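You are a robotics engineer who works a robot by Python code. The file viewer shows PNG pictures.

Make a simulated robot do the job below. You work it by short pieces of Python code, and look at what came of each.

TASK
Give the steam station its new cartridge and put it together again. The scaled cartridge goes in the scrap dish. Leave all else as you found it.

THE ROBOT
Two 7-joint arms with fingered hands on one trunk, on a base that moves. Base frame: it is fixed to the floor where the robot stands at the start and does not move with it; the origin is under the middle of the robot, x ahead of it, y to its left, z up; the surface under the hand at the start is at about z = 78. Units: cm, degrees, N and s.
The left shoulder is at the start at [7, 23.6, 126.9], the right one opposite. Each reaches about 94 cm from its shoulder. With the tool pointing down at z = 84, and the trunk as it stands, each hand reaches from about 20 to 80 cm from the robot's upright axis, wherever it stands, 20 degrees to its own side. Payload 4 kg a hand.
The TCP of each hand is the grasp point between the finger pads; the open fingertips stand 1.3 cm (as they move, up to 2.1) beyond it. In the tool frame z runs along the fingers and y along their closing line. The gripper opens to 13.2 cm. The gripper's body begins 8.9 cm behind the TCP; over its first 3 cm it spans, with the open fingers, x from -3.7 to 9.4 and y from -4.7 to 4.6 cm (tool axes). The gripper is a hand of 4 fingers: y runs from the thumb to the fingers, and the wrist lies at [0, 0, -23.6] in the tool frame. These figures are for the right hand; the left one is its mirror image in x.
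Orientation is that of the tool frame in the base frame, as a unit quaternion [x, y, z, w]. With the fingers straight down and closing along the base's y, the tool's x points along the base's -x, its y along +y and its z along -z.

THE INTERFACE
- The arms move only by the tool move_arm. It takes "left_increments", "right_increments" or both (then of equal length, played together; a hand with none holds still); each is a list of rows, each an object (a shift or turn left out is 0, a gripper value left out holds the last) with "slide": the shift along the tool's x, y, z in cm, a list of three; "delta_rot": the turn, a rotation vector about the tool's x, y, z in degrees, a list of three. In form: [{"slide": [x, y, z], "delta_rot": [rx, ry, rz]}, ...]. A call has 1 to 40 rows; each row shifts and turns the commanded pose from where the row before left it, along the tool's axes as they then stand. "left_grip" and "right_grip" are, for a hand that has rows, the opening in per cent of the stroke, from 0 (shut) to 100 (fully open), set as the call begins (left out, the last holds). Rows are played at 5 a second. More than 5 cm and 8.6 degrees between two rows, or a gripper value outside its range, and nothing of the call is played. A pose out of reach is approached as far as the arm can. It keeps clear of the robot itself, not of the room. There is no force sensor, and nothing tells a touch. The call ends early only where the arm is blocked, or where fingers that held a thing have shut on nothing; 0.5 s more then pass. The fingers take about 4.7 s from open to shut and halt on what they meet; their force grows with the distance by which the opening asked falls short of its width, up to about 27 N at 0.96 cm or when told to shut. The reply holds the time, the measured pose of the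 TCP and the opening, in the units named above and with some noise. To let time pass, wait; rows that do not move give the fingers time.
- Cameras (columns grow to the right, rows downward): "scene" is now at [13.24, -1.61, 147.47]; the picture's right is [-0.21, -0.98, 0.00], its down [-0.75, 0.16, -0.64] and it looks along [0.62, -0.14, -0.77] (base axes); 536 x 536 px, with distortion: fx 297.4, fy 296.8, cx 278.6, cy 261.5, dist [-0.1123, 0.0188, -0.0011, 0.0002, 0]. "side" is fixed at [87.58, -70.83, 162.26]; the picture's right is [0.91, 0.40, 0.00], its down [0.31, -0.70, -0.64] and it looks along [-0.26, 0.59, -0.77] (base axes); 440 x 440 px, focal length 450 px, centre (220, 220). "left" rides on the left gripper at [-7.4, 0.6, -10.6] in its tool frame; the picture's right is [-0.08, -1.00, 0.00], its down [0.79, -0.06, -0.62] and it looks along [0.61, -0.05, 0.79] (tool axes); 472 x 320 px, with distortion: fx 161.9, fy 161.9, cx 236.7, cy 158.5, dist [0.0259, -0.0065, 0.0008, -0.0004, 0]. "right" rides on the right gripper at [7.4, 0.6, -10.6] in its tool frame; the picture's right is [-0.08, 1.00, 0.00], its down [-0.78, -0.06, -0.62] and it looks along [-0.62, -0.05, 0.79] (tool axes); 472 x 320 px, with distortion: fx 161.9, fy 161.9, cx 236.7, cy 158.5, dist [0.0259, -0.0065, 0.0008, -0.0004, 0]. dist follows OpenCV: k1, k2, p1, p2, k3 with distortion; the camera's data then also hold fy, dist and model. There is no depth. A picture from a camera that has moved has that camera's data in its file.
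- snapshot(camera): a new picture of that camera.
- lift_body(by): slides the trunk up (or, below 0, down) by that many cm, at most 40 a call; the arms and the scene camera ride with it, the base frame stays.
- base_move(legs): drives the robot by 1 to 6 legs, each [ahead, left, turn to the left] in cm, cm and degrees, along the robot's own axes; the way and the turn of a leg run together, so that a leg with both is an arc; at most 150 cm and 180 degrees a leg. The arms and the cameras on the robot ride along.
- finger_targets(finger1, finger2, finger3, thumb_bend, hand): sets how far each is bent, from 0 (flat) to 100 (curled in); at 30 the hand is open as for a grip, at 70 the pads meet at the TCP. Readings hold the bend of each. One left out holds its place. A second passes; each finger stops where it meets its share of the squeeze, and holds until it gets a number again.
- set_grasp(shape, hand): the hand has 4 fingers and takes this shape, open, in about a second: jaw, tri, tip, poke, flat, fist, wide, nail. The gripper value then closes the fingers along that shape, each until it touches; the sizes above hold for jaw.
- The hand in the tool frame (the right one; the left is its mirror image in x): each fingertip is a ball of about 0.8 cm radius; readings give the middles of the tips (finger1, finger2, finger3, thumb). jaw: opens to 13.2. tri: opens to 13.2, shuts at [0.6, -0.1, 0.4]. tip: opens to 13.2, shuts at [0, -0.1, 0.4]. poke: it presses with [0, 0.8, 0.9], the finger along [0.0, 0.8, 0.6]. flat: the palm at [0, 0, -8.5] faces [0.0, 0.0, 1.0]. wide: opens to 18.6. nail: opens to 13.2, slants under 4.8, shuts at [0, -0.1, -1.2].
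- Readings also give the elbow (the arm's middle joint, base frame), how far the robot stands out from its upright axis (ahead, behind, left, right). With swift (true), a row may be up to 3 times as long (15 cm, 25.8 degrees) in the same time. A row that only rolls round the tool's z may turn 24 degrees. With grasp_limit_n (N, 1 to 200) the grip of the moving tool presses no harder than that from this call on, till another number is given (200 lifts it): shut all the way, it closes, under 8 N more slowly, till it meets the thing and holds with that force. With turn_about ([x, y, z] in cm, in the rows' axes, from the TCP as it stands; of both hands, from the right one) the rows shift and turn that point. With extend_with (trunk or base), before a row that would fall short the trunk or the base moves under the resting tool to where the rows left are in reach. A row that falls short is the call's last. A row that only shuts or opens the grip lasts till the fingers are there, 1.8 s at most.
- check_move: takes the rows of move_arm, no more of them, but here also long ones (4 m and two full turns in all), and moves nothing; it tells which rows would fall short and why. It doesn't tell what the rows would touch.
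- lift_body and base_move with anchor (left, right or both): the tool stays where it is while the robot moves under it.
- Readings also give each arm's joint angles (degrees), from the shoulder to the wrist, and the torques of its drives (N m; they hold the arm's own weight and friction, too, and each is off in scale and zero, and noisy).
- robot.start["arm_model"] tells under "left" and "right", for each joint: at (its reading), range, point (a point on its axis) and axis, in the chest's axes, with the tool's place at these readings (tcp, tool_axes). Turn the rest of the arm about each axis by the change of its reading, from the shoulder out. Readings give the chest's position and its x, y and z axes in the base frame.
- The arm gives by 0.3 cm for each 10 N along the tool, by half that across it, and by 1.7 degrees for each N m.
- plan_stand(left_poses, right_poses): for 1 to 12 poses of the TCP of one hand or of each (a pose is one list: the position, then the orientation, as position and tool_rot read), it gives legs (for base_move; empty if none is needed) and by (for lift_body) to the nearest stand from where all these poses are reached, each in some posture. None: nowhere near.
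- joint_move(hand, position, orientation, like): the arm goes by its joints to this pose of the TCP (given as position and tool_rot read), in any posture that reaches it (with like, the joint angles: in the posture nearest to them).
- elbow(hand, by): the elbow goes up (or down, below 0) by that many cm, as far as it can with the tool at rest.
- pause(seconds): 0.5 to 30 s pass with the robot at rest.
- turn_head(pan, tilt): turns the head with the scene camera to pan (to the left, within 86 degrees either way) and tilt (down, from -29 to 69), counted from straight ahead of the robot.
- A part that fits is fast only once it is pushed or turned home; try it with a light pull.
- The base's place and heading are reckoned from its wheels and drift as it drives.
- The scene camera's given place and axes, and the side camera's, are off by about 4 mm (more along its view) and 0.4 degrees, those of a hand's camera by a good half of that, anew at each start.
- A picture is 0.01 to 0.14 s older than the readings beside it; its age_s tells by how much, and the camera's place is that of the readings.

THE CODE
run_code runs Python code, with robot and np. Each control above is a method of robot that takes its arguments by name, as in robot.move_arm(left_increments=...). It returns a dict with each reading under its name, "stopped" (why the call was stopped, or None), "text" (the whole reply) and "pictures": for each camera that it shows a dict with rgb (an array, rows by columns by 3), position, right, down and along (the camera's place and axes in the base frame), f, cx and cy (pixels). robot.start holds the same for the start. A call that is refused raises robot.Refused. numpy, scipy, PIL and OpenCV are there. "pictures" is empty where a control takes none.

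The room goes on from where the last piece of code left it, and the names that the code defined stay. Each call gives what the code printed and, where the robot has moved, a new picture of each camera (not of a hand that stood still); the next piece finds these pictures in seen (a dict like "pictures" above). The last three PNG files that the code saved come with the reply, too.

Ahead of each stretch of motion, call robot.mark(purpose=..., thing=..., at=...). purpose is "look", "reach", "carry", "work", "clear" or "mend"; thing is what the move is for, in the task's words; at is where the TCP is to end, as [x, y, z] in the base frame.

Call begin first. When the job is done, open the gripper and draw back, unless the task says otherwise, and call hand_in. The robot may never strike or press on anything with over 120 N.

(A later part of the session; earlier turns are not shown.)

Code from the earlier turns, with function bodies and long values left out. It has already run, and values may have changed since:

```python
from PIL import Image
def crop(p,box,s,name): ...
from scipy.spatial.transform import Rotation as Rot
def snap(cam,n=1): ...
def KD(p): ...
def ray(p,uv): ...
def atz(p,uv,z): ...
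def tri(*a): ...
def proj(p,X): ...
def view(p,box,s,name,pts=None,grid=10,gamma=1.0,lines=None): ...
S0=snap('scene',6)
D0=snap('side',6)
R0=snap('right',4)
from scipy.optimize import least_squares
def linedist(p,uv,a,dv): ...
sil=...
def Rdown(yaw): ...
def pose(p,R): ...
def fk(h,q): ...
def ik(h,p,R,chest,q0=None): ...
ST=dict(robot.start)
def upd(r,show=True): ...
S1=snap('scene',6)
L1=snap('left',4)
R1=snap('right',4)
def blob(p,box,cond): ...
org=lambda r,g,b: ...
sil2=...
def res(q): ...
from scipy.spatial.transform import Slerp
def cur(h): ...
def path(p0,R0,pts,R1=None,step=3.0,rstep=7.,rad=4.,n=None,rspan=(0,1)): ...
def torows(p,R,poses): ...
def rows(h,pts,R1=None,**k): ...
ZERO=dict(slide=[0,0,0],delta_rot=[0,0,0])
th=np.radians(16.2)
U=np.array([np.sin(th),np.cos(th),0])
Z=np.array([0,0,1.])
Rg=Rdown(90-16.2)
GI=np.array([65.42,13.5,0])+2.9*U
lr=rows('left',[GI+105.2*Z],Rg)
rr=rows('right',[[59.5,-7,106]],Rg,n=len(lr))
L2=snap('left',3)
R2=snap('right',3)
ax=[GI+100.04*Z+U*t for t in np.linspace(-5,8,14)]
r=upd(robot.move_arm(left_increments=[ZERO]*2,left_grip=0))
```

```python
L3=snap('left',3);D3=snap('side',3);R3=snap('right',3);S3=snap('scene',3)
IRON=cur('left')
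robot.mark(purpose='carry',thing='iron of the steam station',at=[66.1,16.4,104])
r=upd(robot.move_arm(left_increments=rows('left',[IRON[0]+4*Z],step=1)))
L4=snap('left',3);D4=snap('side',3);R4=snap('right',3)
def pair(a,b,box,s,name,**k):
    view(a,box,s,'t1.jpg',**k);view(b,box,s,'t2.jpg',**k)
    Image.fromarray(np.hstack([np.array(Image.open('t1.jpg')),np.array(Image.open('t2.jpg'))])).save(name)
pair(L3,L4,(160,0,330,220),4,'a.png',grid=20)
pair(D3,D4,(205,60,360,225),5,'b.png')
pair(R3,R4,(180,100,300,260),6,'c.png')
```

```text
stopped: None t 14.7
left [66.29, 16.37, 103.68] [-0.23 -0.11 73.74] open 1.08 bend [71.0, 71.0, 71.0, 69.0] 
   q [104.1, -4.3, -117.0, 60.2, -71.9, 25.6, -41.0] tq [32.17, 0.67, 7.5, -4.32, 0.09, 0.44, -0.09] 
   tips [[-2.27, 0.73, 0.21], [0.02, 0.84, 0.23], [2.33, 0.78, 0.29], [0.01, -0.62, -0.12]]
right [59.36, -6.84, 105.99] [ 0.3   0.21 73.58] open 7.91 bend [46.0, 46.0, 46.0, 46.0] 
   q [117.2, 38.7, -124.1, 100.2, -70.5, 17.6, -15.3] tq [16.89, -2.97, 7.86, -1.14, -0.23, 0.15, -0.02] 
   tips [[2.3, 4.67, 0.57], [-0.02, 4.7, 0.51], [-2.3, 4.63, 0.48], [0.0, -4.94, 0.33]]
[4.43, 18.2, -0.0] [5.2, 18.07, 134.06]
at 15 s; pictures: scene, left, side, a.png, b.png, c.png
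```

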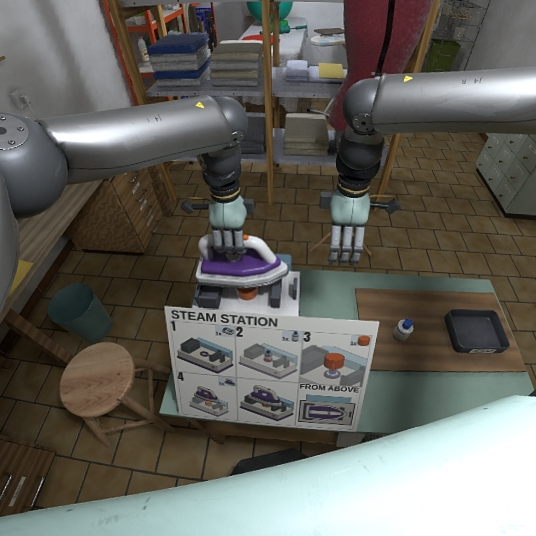

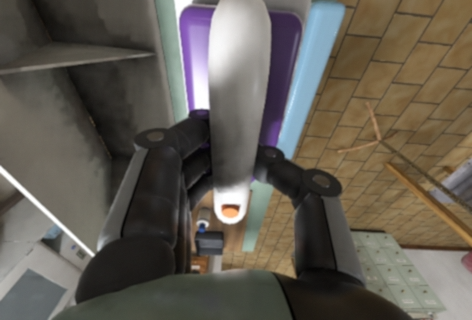

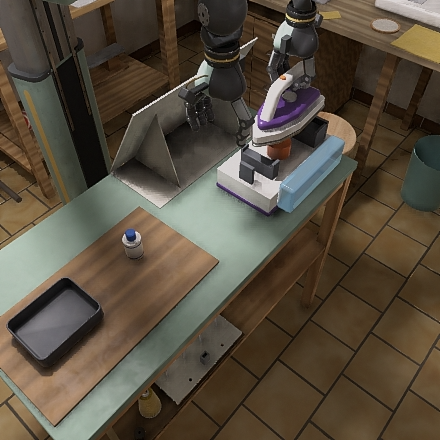

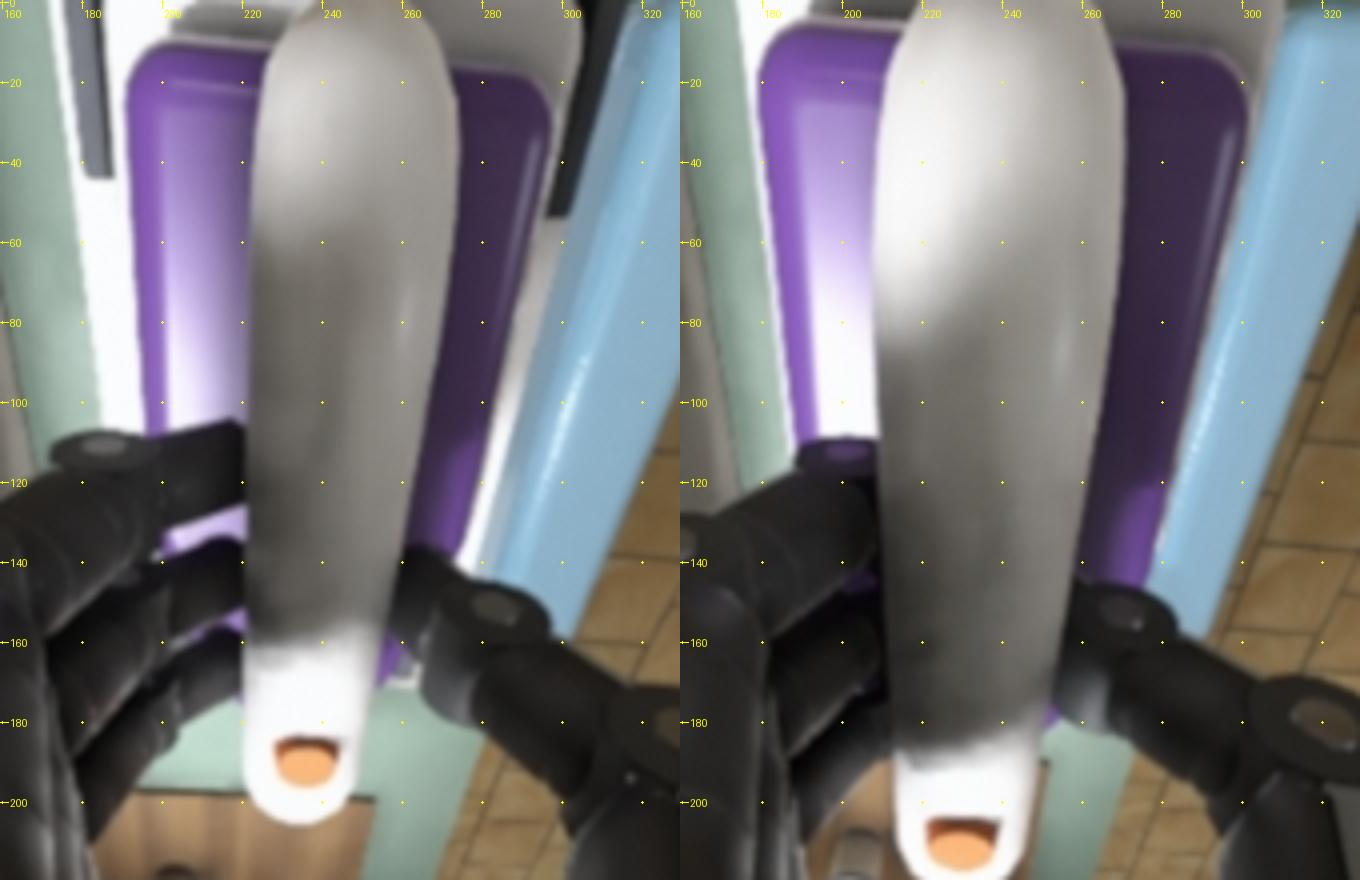

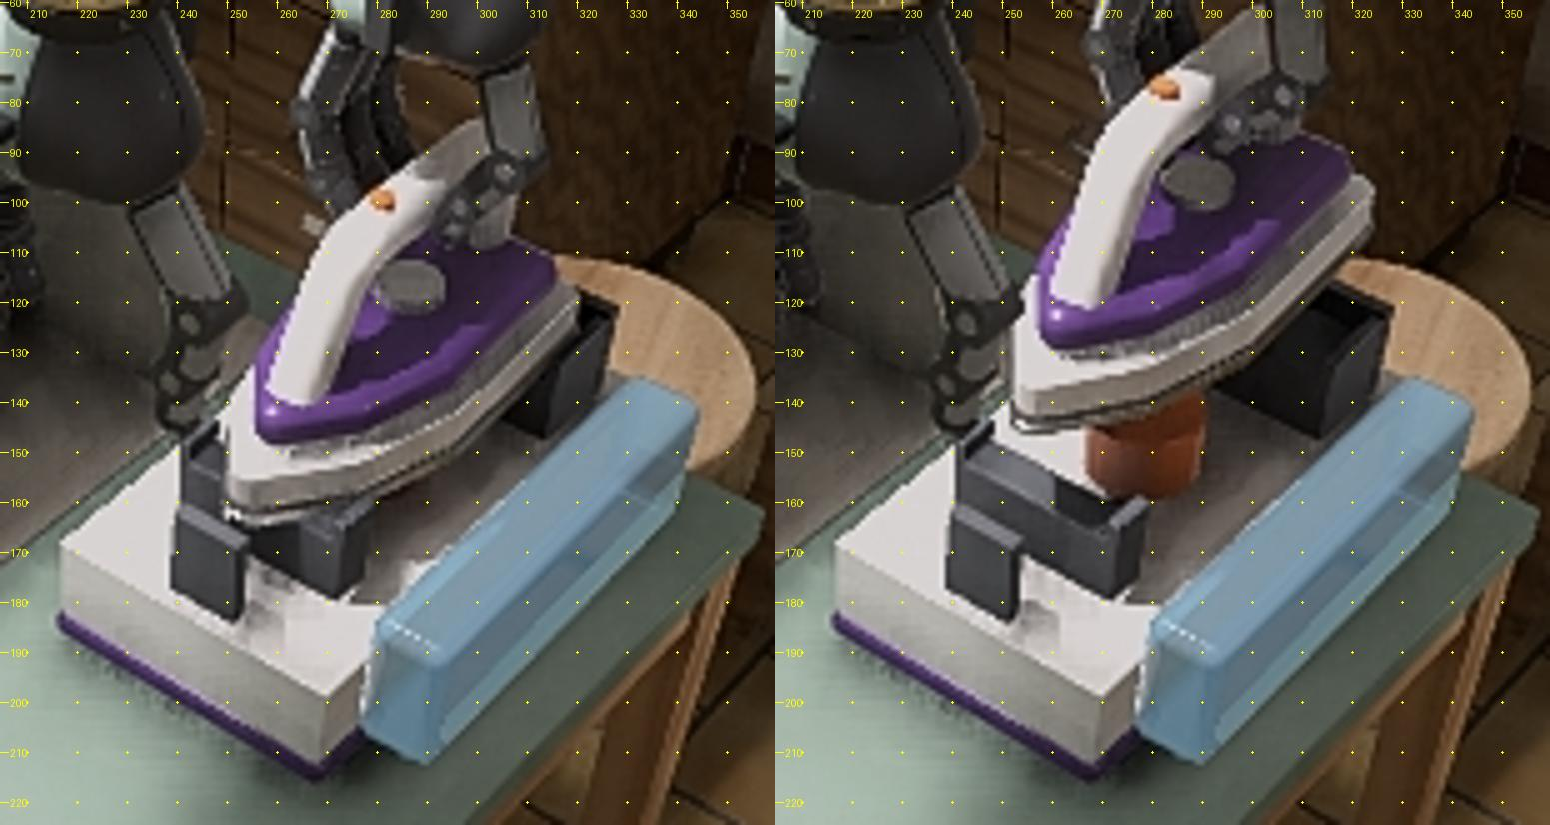

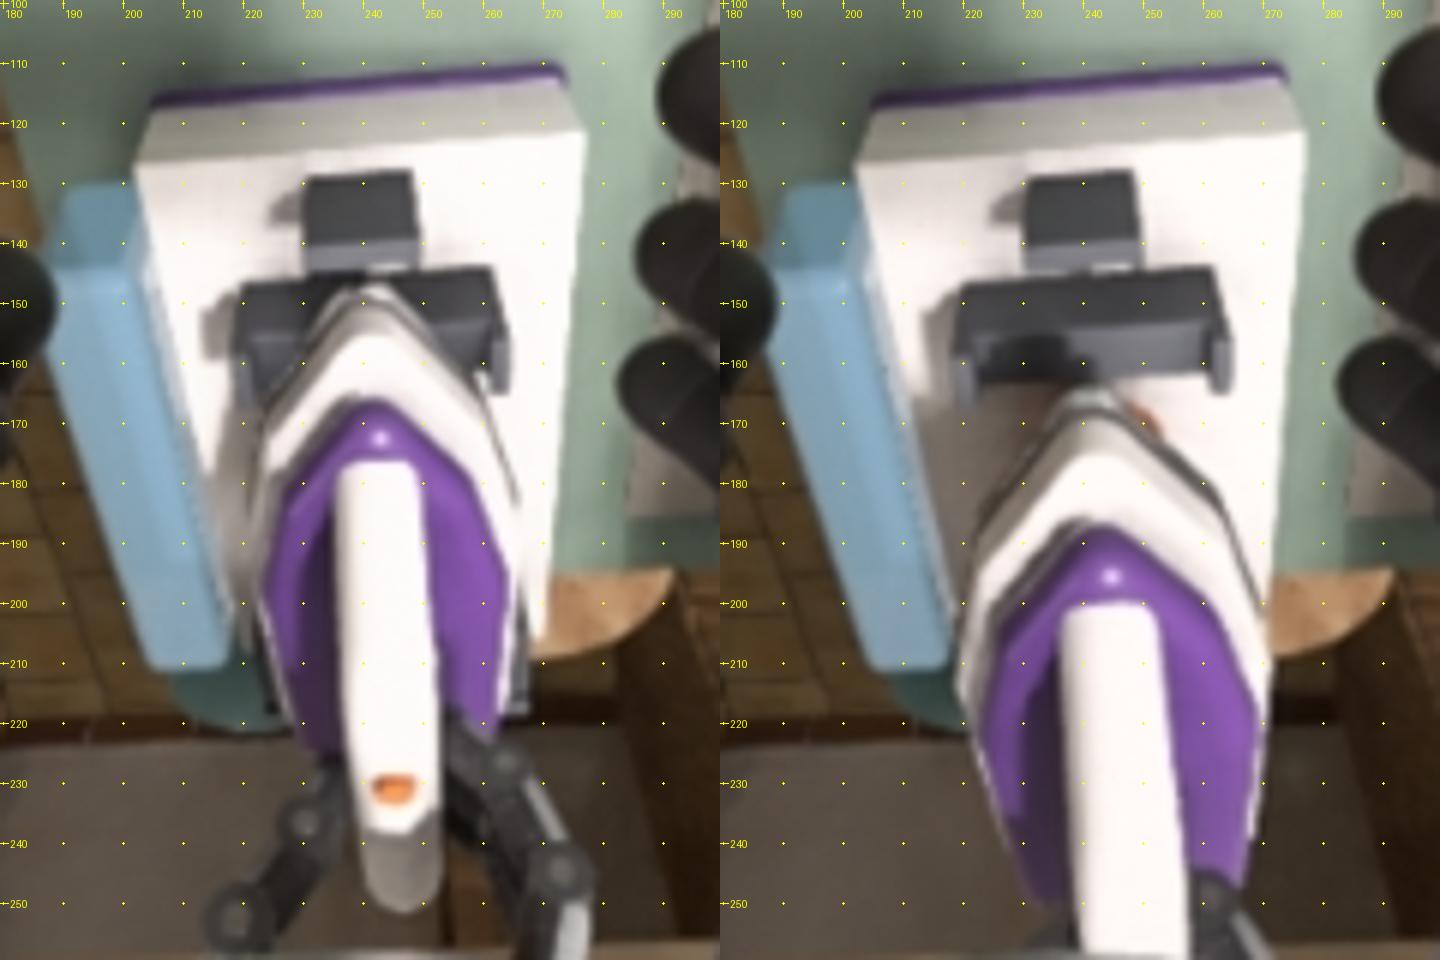

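```python
t=cur('left')[0]+23*U
robot.mark(purpose='carry',thing='iron of the steam station',at=list(map(float,t)))
r=upd(robot.move_arm(left_increments=rows('left',[t],step=2)))
S5=snap('scene',5);D5=snap('side',4);R5=snap('right',4);L5=snap('left',4)
view(D5,(230,110,335,190),10,'a.png',gamma=.75,grid=5)
view(R5,(205,125,280,215),11,'b.png',gamma=.9,grid=5)
view(S5,(190,260,305,320),11,'c.png',gamma=.8,grid=5)
```

```text
stopped: None t 18.4
left [72.57, 38.51, 104.1] [-0.23 -0.11 73.74] open 0.25 bend [72.0, 71.0, 72.0, 71.0] 
   q [105.8, 15.4, -125.8, 58.9, -69.8, 28.6, -62.5] tq [34.28, -0.81, 6.64, -4.56, 0.1, 0.36, -0.13] 
   tips [[-2.26, 0.52, 0.28], [0.04, 0.71, 0.4], [2.27, 0.43, 0.44], [0.03, -0.48, 0.16]]
right [59.35, -6.89, 106.17] [ 0.37  0.3  73.58] open 7.91 bend [46.0, 46.0, 46.0, 46.0] 
   q [117.2, 38.8, -124.1, 100.3, -70.5, 17.6, -15.3] tq [17.04, -2.98, 8.0, -0.77, -0.24, 0.11, -0.01] 
   tips [[2.3, 4.67, 0.57], [-0.02, 4.7, 0.51], [-2.3, 4.63, 0.48], [0.0, -4.94, 0.33]]
[4.43, 18.2, -0.0] [5.24, 18.32, 134.03]
at 18 s; pictures: scene, left, side, a.png, b.png, c.png
```

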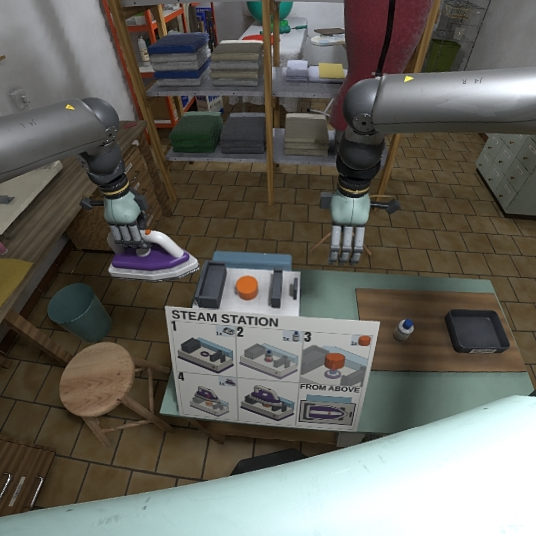

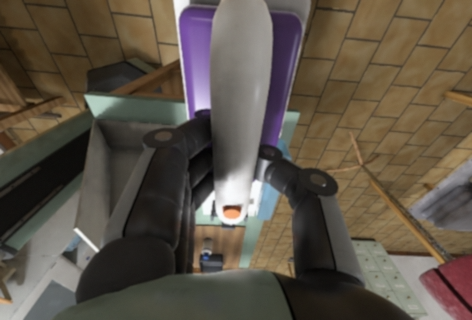

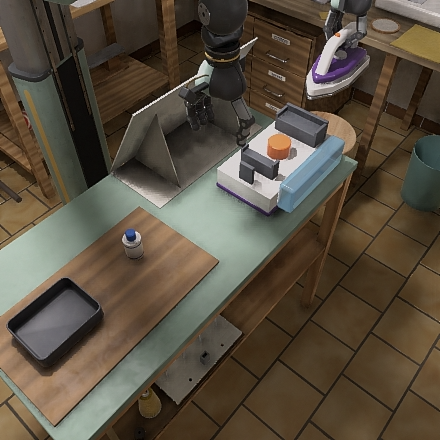

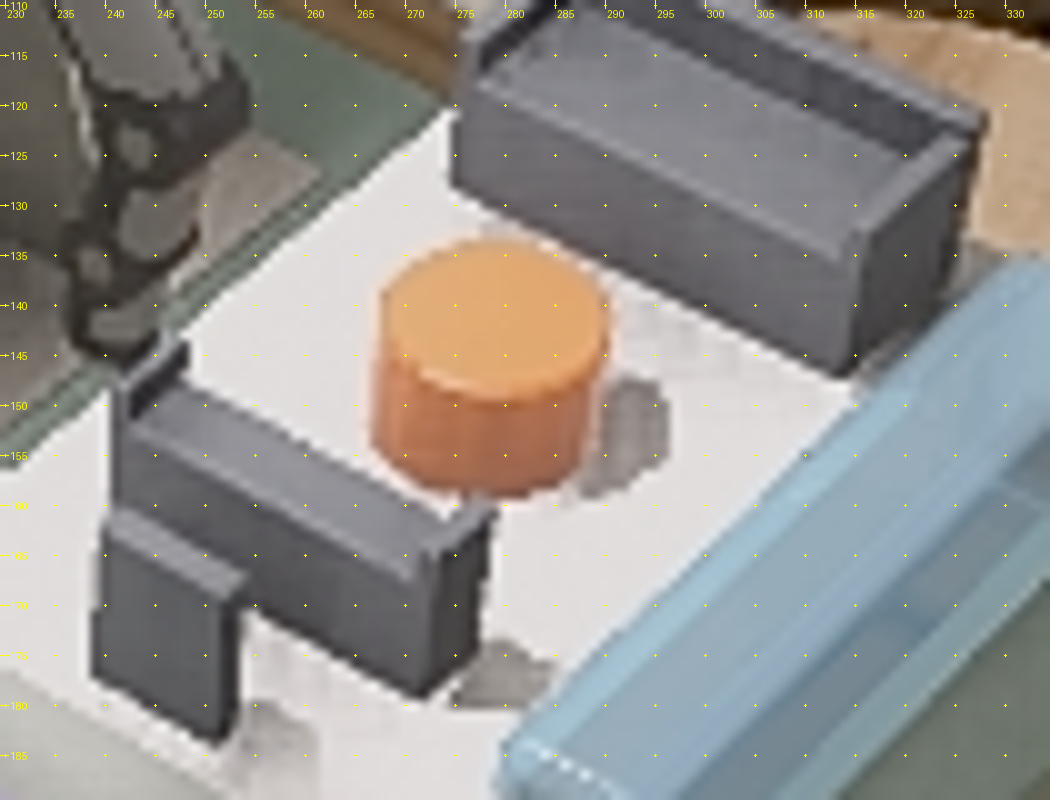

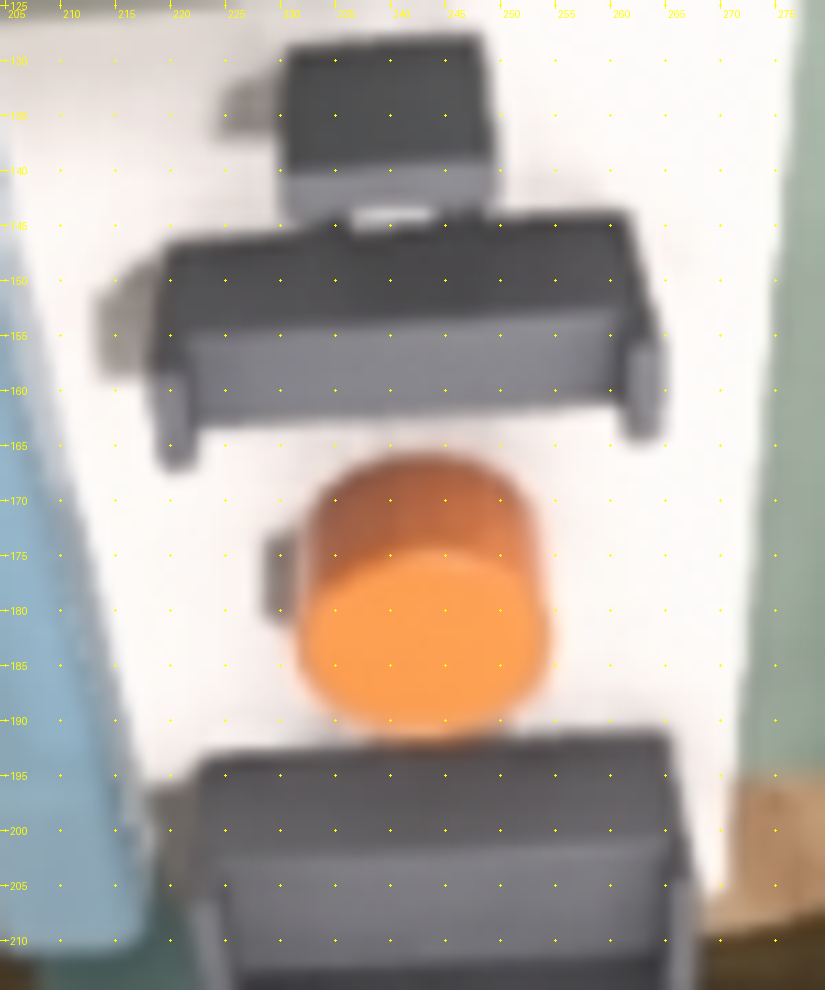

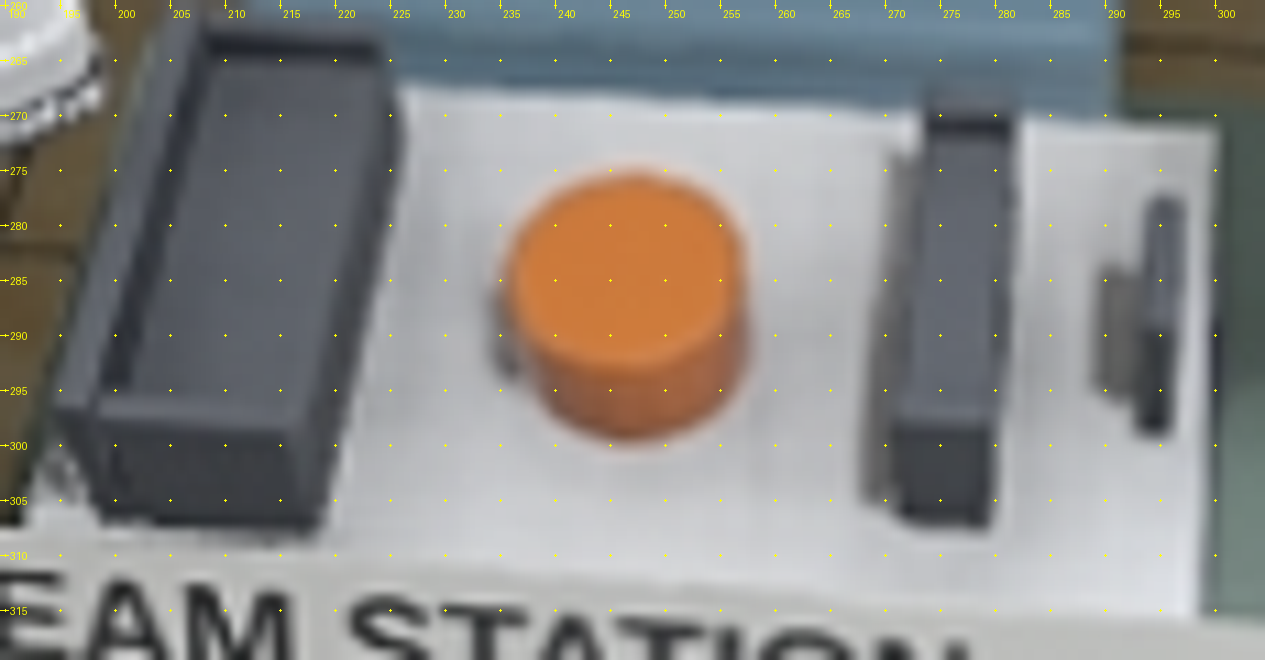

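```python
c=[(D5,(279,141.3)),(R5,(243,183.6)),(S5,(246.5,284))]
print(tri(*c),tri(c[0],c[2]),tri(c[1],c[2]))
C=tri(*c)[0]
print(np.linalg.norm(atz(D5,(267.3,141),C[2])-atz(D5,(290.6,141.6),C[2])),np.linalg.norm(atz(R5,(231.4,183.6),C[2])-atz(R5,(254.6,182.6),C[2])))
def circ(c,r,n=40): 
    t=np.linspace(0,2*np.pi,n);return np.array(c)+r*np.stack([np.cos(t),np.sin(t),0*t],1)
ln=[circ(C,2.85),circ(C-3.4*Z,2.85)]
view(D5,(255,125,305,170),14,'a.png',lines=ln);view(R5,(220,155,270,200),14,'b.png',lines=ln)
print('deck',tri((D5,(271.8,179.5)),(R5,(219.5,146.5))),tri((D5,(238.5,177)),(R5,(248.3,127.5)),(S5,(296,299.3))))
print('rest top',tri((D5,(270.3,167.5)),(R5,(222,154.8)),(S5,(281.7,272.5))))
print('cart',tri((S0,(340.9,306.3)),(D0,(129.4,231.4))),tri((S0,(339.5,310.6)),(D0,(131,237.8))))
print(np.linalg.norm(atz(D0,(121.3,239),84.8)-atz(D0,(140.7,236.7),84.8)),np.linalg.norm(atz(D0,(124.6,232),86.7)-atz(D0,(134.4,231),86.7)))
pair(L4,L5,(160,0,330,240),4,'c.png',grid=20)
```

```text
(array([65.81, 15.2 , 88.16]), [0.15, 0.18, 0.1]) (array([65.72, 15.26, 88.26]), [0.07, 0.07]) (array([65.99, 15.28, 87.91]), [0.03, 0.03])
5.838608803540064 5.844888959740692
deck (array([67.81,  4.38, 85.38]), [0.12, 0.12]) (array([60.1 ,  2.49, 84.88]), [0.08, 0.17, 0.17])
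rest top (array([67.14,  4.92, 88.58]), [0.15, 0.31, 0.3])
cart (array([ 45.73, -23.93,  86.87]), [0.1, 0.1]) (array([ 45.79, -23.98,  84.73]), [0.11, 0.11])
4.178981323568641 2.081798086616208
at 18 s; pictures: a.png, b.png, c.png
```

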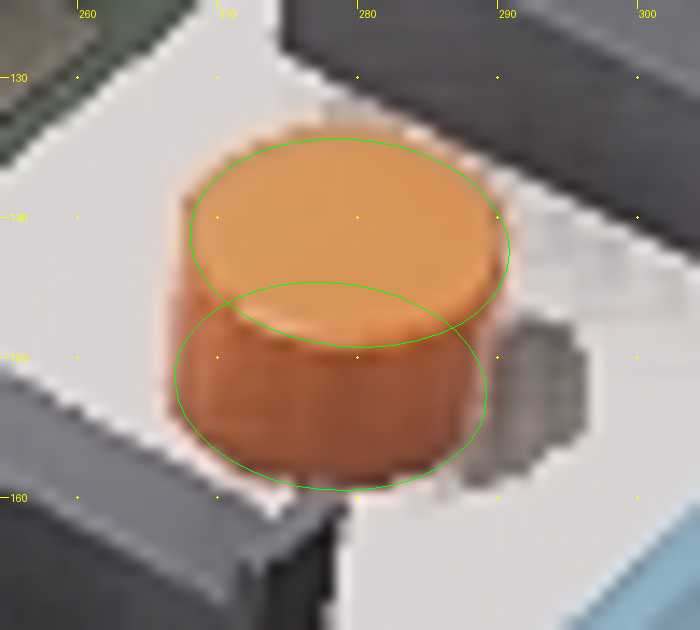

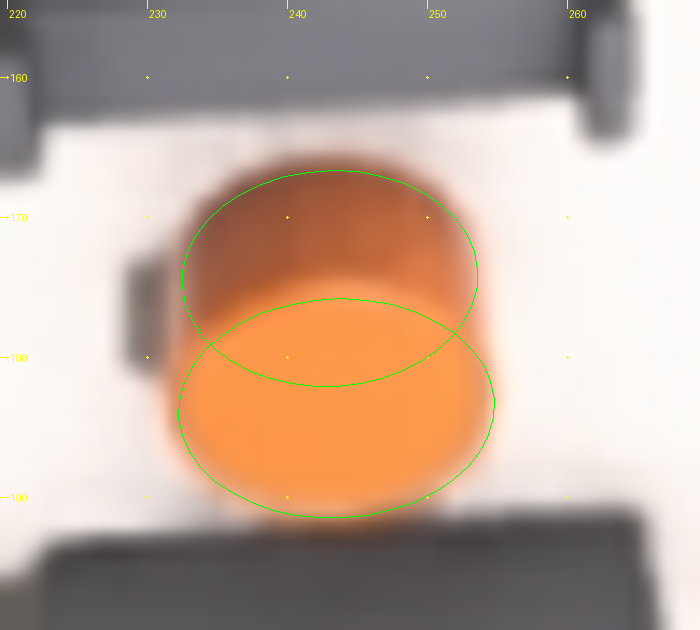

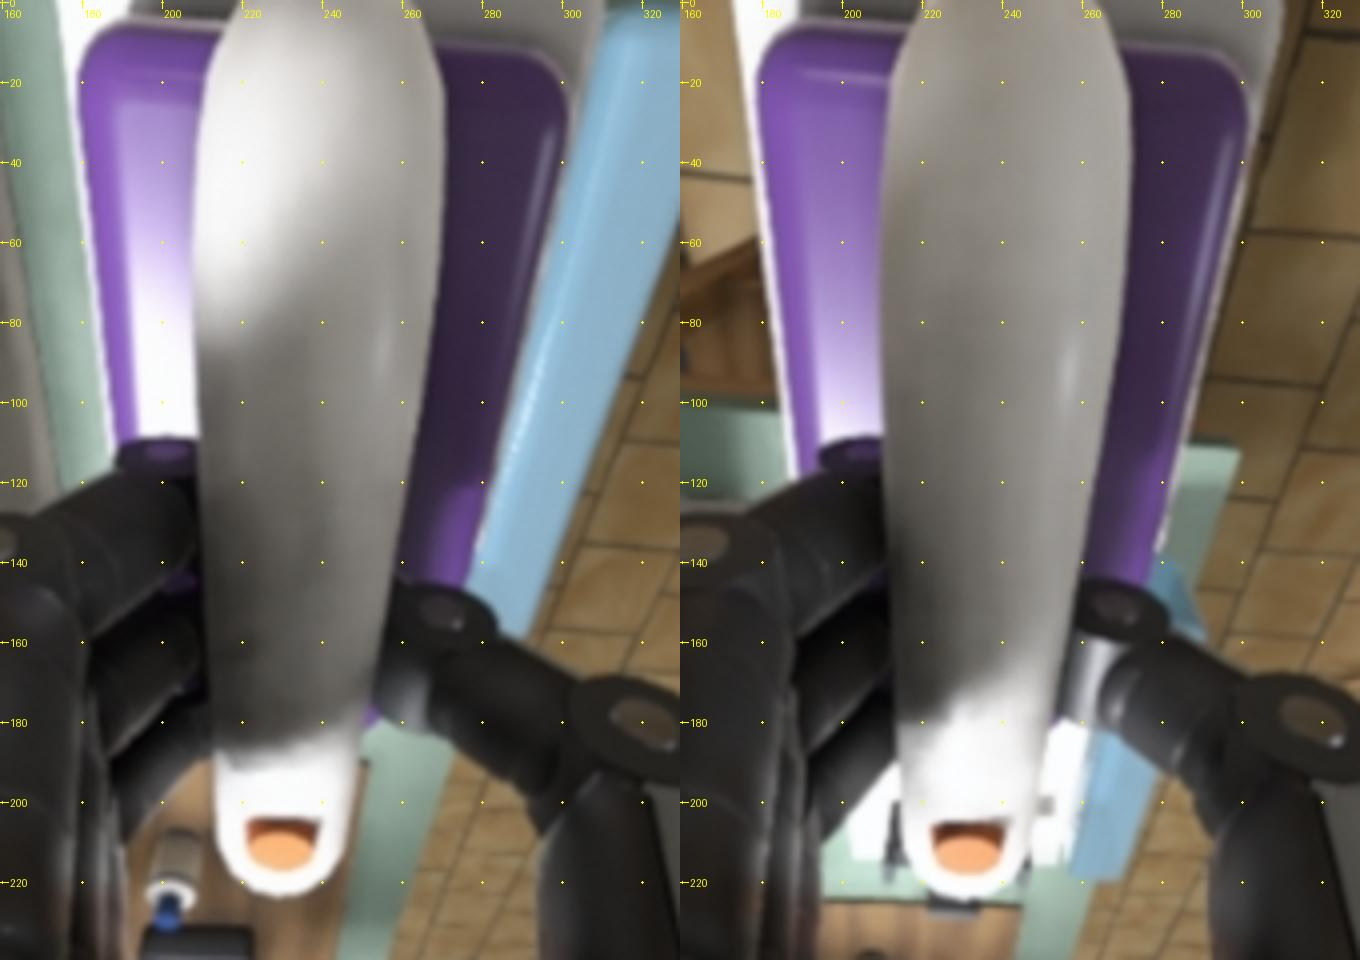

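```python
robot.mark(purpose='reach',thing='orange cap of the steam station',at=[65.85,15.2,87.1])
rr=rows('right',[[65.85,15.2,99],[65.85,15.2,92.5]],Rg,rad=6)
r=upd(robot.move_arm(right_increments=rr))
R6=snap('right',4)
view(R6,(160,40,340,200),7,'a.png',lines=ln)
```

```text
stopped: None t 21.7
left [72.59, 38.67, 103.94] [-0.25  0.05 73.74] open 0.01 bend [72.0, 71.0, 72.0, 72.0] 
   q [105.9, 15.5, -125.7, 59.0, -69.8, 28.6, -62.4] tq [32.91, -2.24, 6.82, -4.7, 0.13, 0.38, -0.12] 
   tips [[-2.31, 0.52, 0.38], [-0.01, 0.7, 0.58], [2.34, 0.5, 0.38], [-0.02, -0.66, 0.24]]
right [66.11, 15.07, 92.61] [ 0.09 -0.07 73.58] open 7.91 bend [46.0, 46.0, 46.0, 46.0] 
   q [95.2, 1.9, -122.8, 64.4, -61.8, 18.0, -7.8] tq [20.63, 1.52, 6.16, -0.87, -0.13, 0.15, -0.08] 
   tips [[2.3, 4.67, 0.57], [-0.02, 4.7, 0.51], [-2.3, 4.63, 0.48], [0.0, -4.94, 0.33]]
[4.43, 18.2, -0.0] [5.18, 18.48, 134.04]
at 22 s; pictures: scene, right, side, a.png
```

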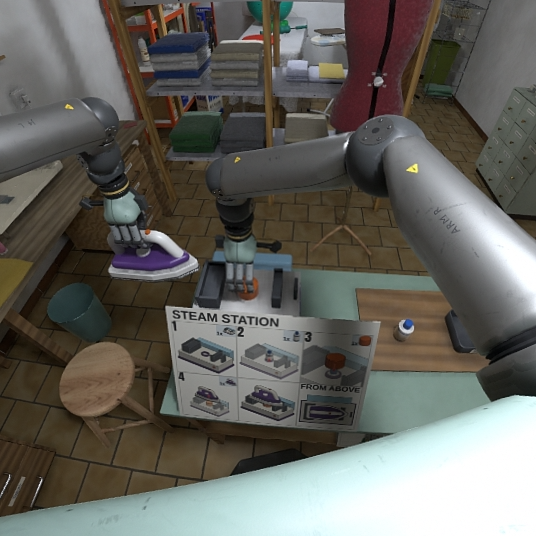

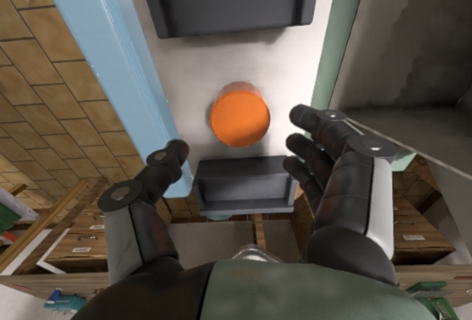

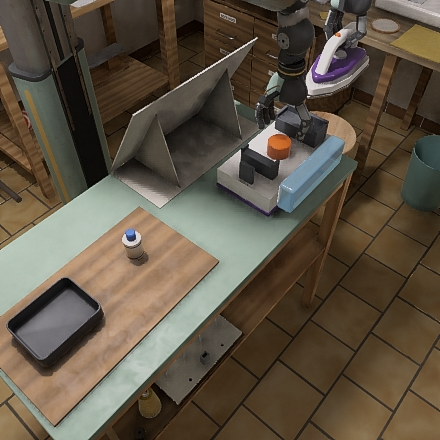

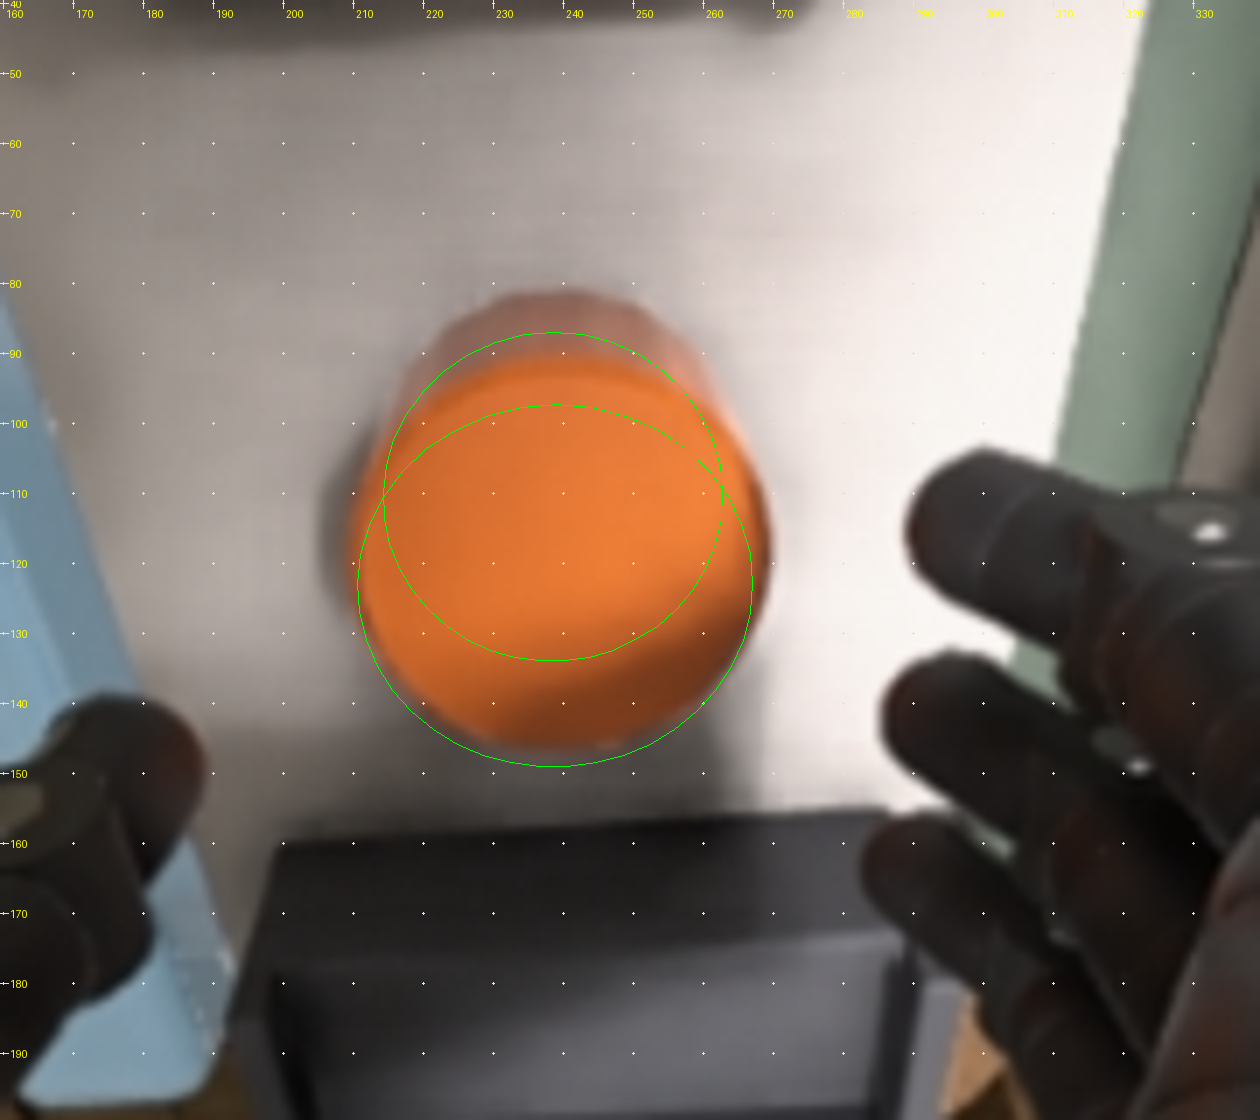

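```python
def toolcam(p,h='right'):
    P,R=cur(h);q=dict(p);q['position']=R.inv().apply(p['position']-P)
    for k in('right','down','along'): q[k]=R.inv().apply(p[k])
    return q
rs=robot.snapshot(camera='right');print({k:v for k,v in rs.items() if k not in('pictures',)})
TC=toolcam(R6);print({k:TC[k] for k in('position','right','down','along')})
def ball(p,c,r):
    d=np.array(c)-p['position'];d/=np.linalg.norm(d);a=np.cross(d,[0,1,0]);a/=np.linalg.norm(a);b=np.cross(d,a);t=np.linspace(0,2*np.pi,30)
    return np.array(c)+r*(np.outer(np.cos(t),a)+np.outer(np.sin(t),b))
view(TC,(150,90,330,190),8,'a.png',gamma=.6,lines=[ball(TC,c,.8) for c in ST['right_fingertips']])
T0=dict(TC);T0['rgb']=R0['rgb']
view(T0,(110,85,370,190),6,'b.png',gamma=.6,lines=[ball(TC,c,.8) for c in robot.start['right_fingertips']])
print(tri((R6,(239.3,118.6)),(R5,(243,183.6))),tri((R6,(239.3,118.6)),c[0],c[2]))
```

```text
{'stopped': None, 'text': 'taken', 'taken': ''}
{'position': array([  7.52,   0.72, -10.53]), 'right': array([-0.08,  1.  ,  0.  ]), 'down': array([-0.78, -0.06, -0.62]), 'along': array([-0.62, -0.05,  0.79])}
(array([65.44, 13.99, 89.2 ]), [0.11, 0.11]) (array([65.66, 14.99, 88.19]), [0.51, 0.19, 0.34])
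at 22 s; pictures: a.png, b.png
```

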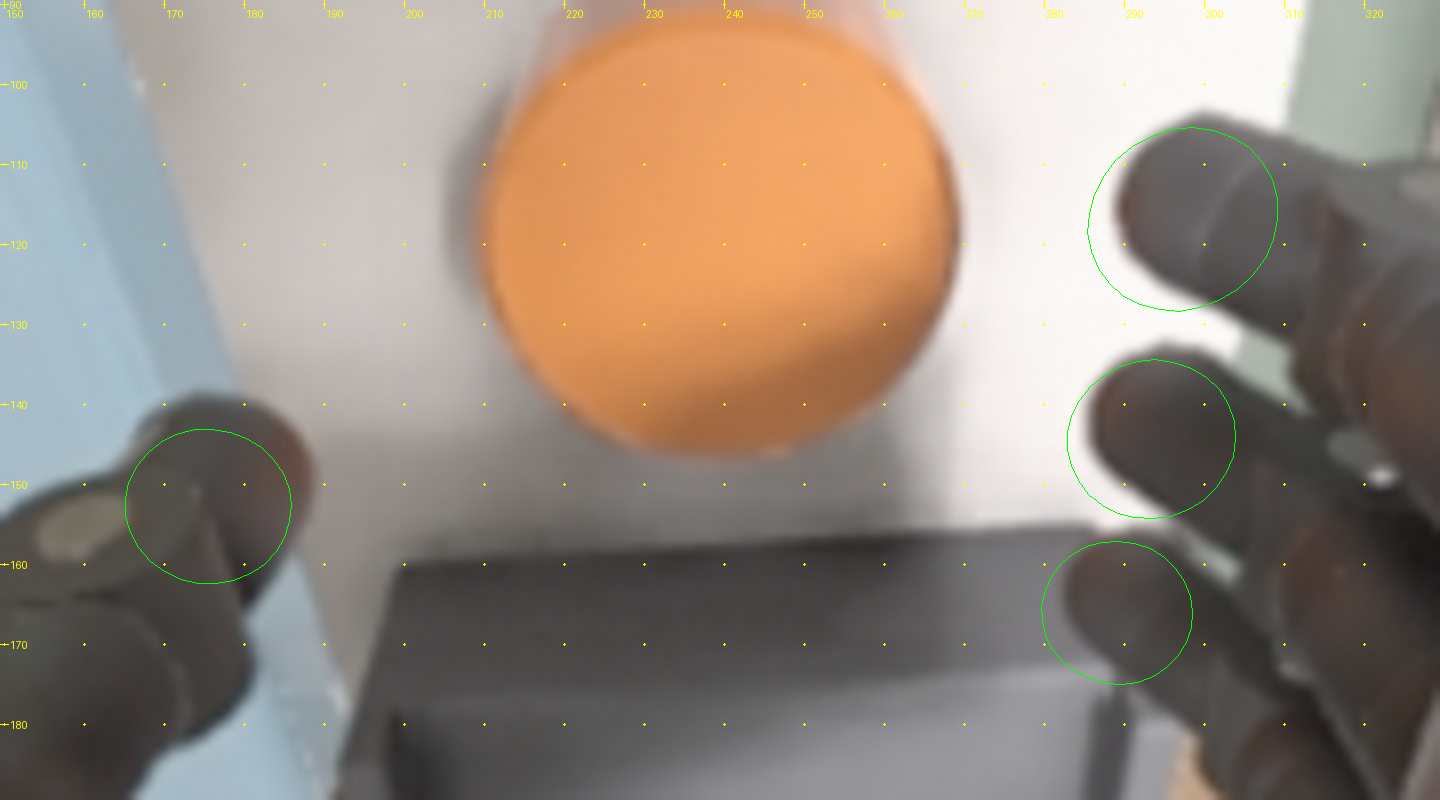

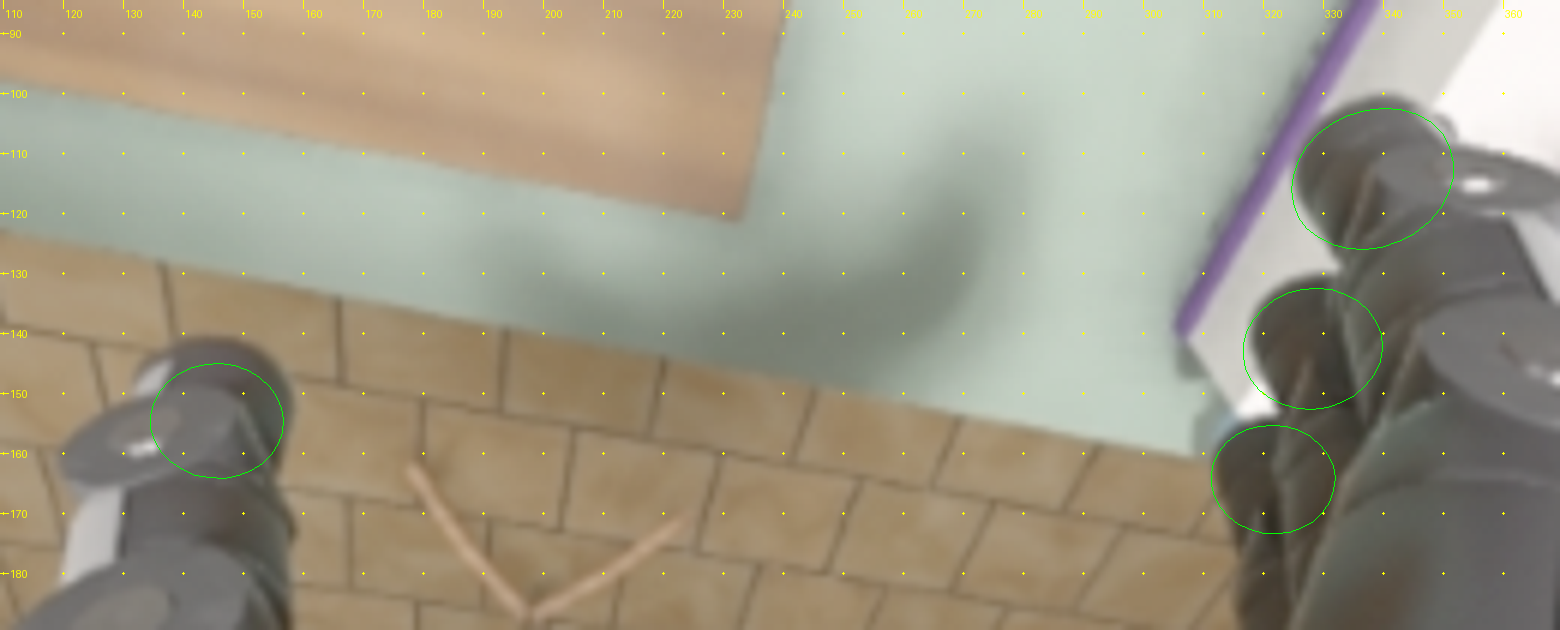

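```python
def nrm(v): v=np.array(v,float);return v/np.linalg.norm(v)
Rs=[toolcam(R6)[k] for k in('right','down','along')]
CAMR=Rot.from_matrix(np.array(Rs).T)
print(CAMR.as_matrix().T.round(3).tolist())
for i in range(4):
    q=robot.snapshot(camera='right')['pictures']['right'];print(q['position'],q['along'].round(4).tolist())
def tcam(p,h='right'):
    q=dict(p);m=np.array([1,1,1.]) if h=='right' else np.array([-1,1,1.])
    M=CAMR.as_matrix().T
    q['position']=np.array([7.37,.6,-10.62])*m;q['right']=M[0]*m*(1 if h=='right' else -1);q['down']=M[1]*m;q['along']=M[2]*m
    return q
def fitcirc(p,uvs,z):
    X=np.array([atz(p,uv,z) for uv in uvs])[:,:2]
    r=least_squares(lambda q:np.linalg.norm(X-q[:2],axis=1)-q[2],[*X.mean(0),2]);return r.x.round(2),round(float(np.std(r.fun)),3)
uv=[(209,119),(269.8,118),(239,90.5),(238,146.7),(218,99.5),(261,99.5),(218,138.5),(260.5,138)]
for z in(4.0,4.3,4.6): print(z,fitcirc(tcam(R6),uv,z))
uv=[(238,80.7),(225,84.7),(252,84),(217,93.5),(260,93)]
for z in(7.3,7.6,7.9): print(z,fitcirc(tcam(R6),uv,z))
```

```text
[[-0.077, 0.997, 0.002], [-0.784, -0.059, -0.617], [-0.616, -0.049, 0.787]]
[ 63.31   8.04 103.13] [0.2198, 0.5779, -0.7859]
[ 63.31   8.04 103.13] [0.2198, 0.5779, -0.7859]
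[ 63.31   8.04 103.13] [0.2198, 0.5779, -0.7859]
[ 63.31   8.04 103.13] [0.2198, 0.5779, -0.7859]
4.0 (array([0.43, 0.29, 2.9 ]), 0.025)
4.3 (array([0.29, 0.28, 2.96]), 0.025)
4.6 (array([0.14, 0.28, 3.02]), 0.026)
7.3 (array([0.67, 0.27, 2.74]), 0.015)
7.6 (array([0.55, 0.26, 2.78]), 0.016)
7.9 (array([0.44, 0.26, 2.83]), 0.016)
at 22 s; pictures: none, as the robot has not moved
```

```python
def sl(v,n): return [dict(slide=[float(x)/n for x in v],delta_rot=[0,0,0]) for _ in range(n)]
r=upd(robot.move_arm(right_increments=sl([.29,.3,3.9],2)+sl([0,0,1.5],2)),False)
print(ST['right_position'])
R7=snap('right',3)
r=upd(robot.move_arm(right_increments=[ZERO]*2,right_grip=0))
CAP=cur('right')
R8=snap('right',3);D8=snap('side',3);S8=snap('scene',3)
pair(R7,R8,(170,80,320,220),5,'a.png')
```

```text
[65.58, 15.21, 87.17]
stopped: None t 25.5
left [72.59, 38.69, 103.92] [-0.25  0.05 73.74] open 0.01 bend [72.0, 71.0, 72.0, 72.0] 
   q [105.9, 15.5, -125.7, 59.1, -69.8, 28.6, -62.4] tq [34.38, -1.47, 5.76, -4.89, 0.21, 0.41, -0.02] 
   tips [[-2.31, 0.52, 0.38], [-0.01, 0.7, 0.58], [2.34, 0.5, 0.38], [-0.02, -0.66, 0.24]]
right [65.63, 15.21, 87.24] [-0.32 -0.04 74.31] open 4.76 bend [58.0, 54.0, 61.0, 53.0] 
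   q [89.4, 0.0, -124.9, 60.0, -58.4, 15.5, -9.3] tq [20.79, 0.68, 5.64, -1.16, -0.47, 0.12, 0.04] 
   tips [[2.35, 2.78, 0.5], [0.01, 3.42, 0.51], [-2.31, 2.33, 0.51], [0.06, -3.67, 0.33]]
[4.43, 18.2, 0.1] [5.2, 18.51, 134.03]
at 26 s; pictures: scene, right, side, a.png
```

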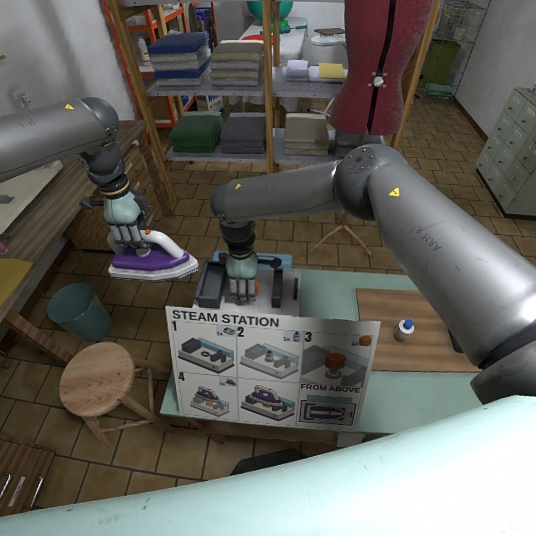

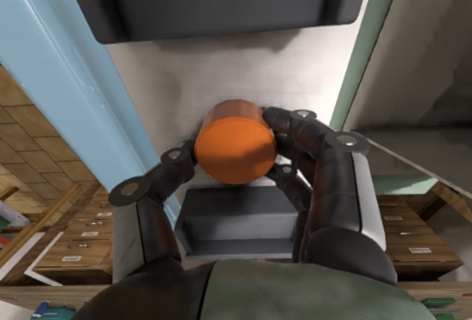

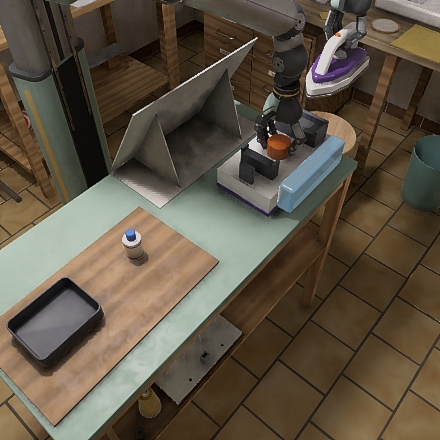

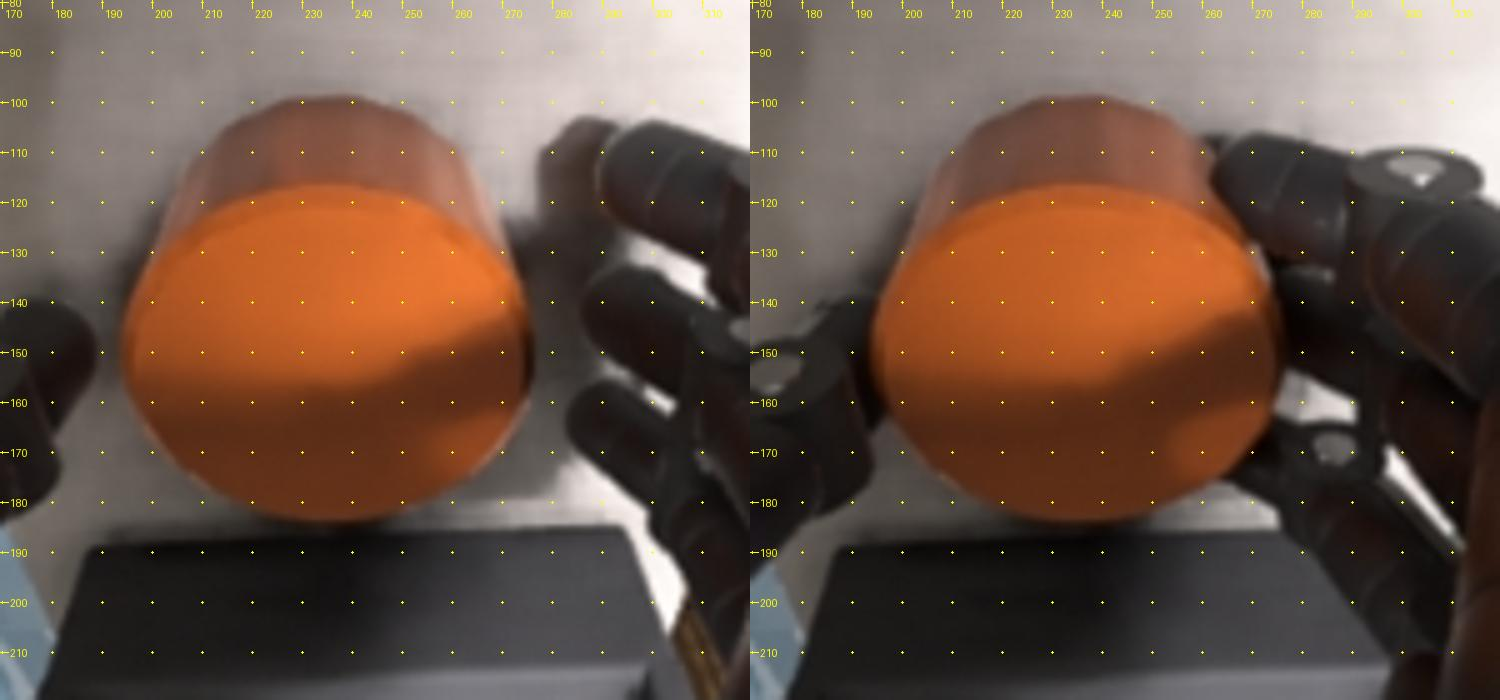

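```python
robot.mark(purpose='work',thing='orange cap of the steam station',at=[65.6,15.2,88.7])
r=upd(robot.move_arm(right_increments=sl([0,0,-1.5],4)))
R9=snap('right',3);D9=snap('side',3)
pair(R8,R9,(170,80,320,220),5,'a.png');pair(D8,D9,(210,100,350,220),5,'b.png')
```

```text
stopped: None t 26.7
left [72.7, 38.72, 103.92] [-0.18  0.14 73.65] open 0.01 bend [72.0, 71.0, 72.0, 72.0] 
   q [106.2, 15.8, -125.5, 59.5, -70.0, 28.5, -62.3] tq [33.39, -1.17, 6.6, -3.13, 0.03, 0.46, -0.06] 
   tips [[-2.31, 0.52, 0.38], [-0.01, 0.7, 0.58], [2.34, 0.5, 0.38], [-0.02, -0.66, 0.24]]
right [65.57, 15.33, 87.4] [ 0.21  0.27 74.31] open 4.64 bend [59.0, 54.0, 62.0, 53.0] 
   q [90.0, 0.7, -124.3, 61.6, -58.9, 15.2, -8.9] tq [31.6, 2.17, 10.39, -2.04, -1.54, 0.54, 0.09] 
   tips [[2.31, 2.57, 0.65], [0.02, 3.41, 0.63], [-2.32, 2.18, 0.46], [0.06, -3.67, 0.33]]
[4.44, 18.2, 0.1] [5.96, 18.42, 133.95]
at 27 s; pictures: scene, left, side, a.png, b.png
```

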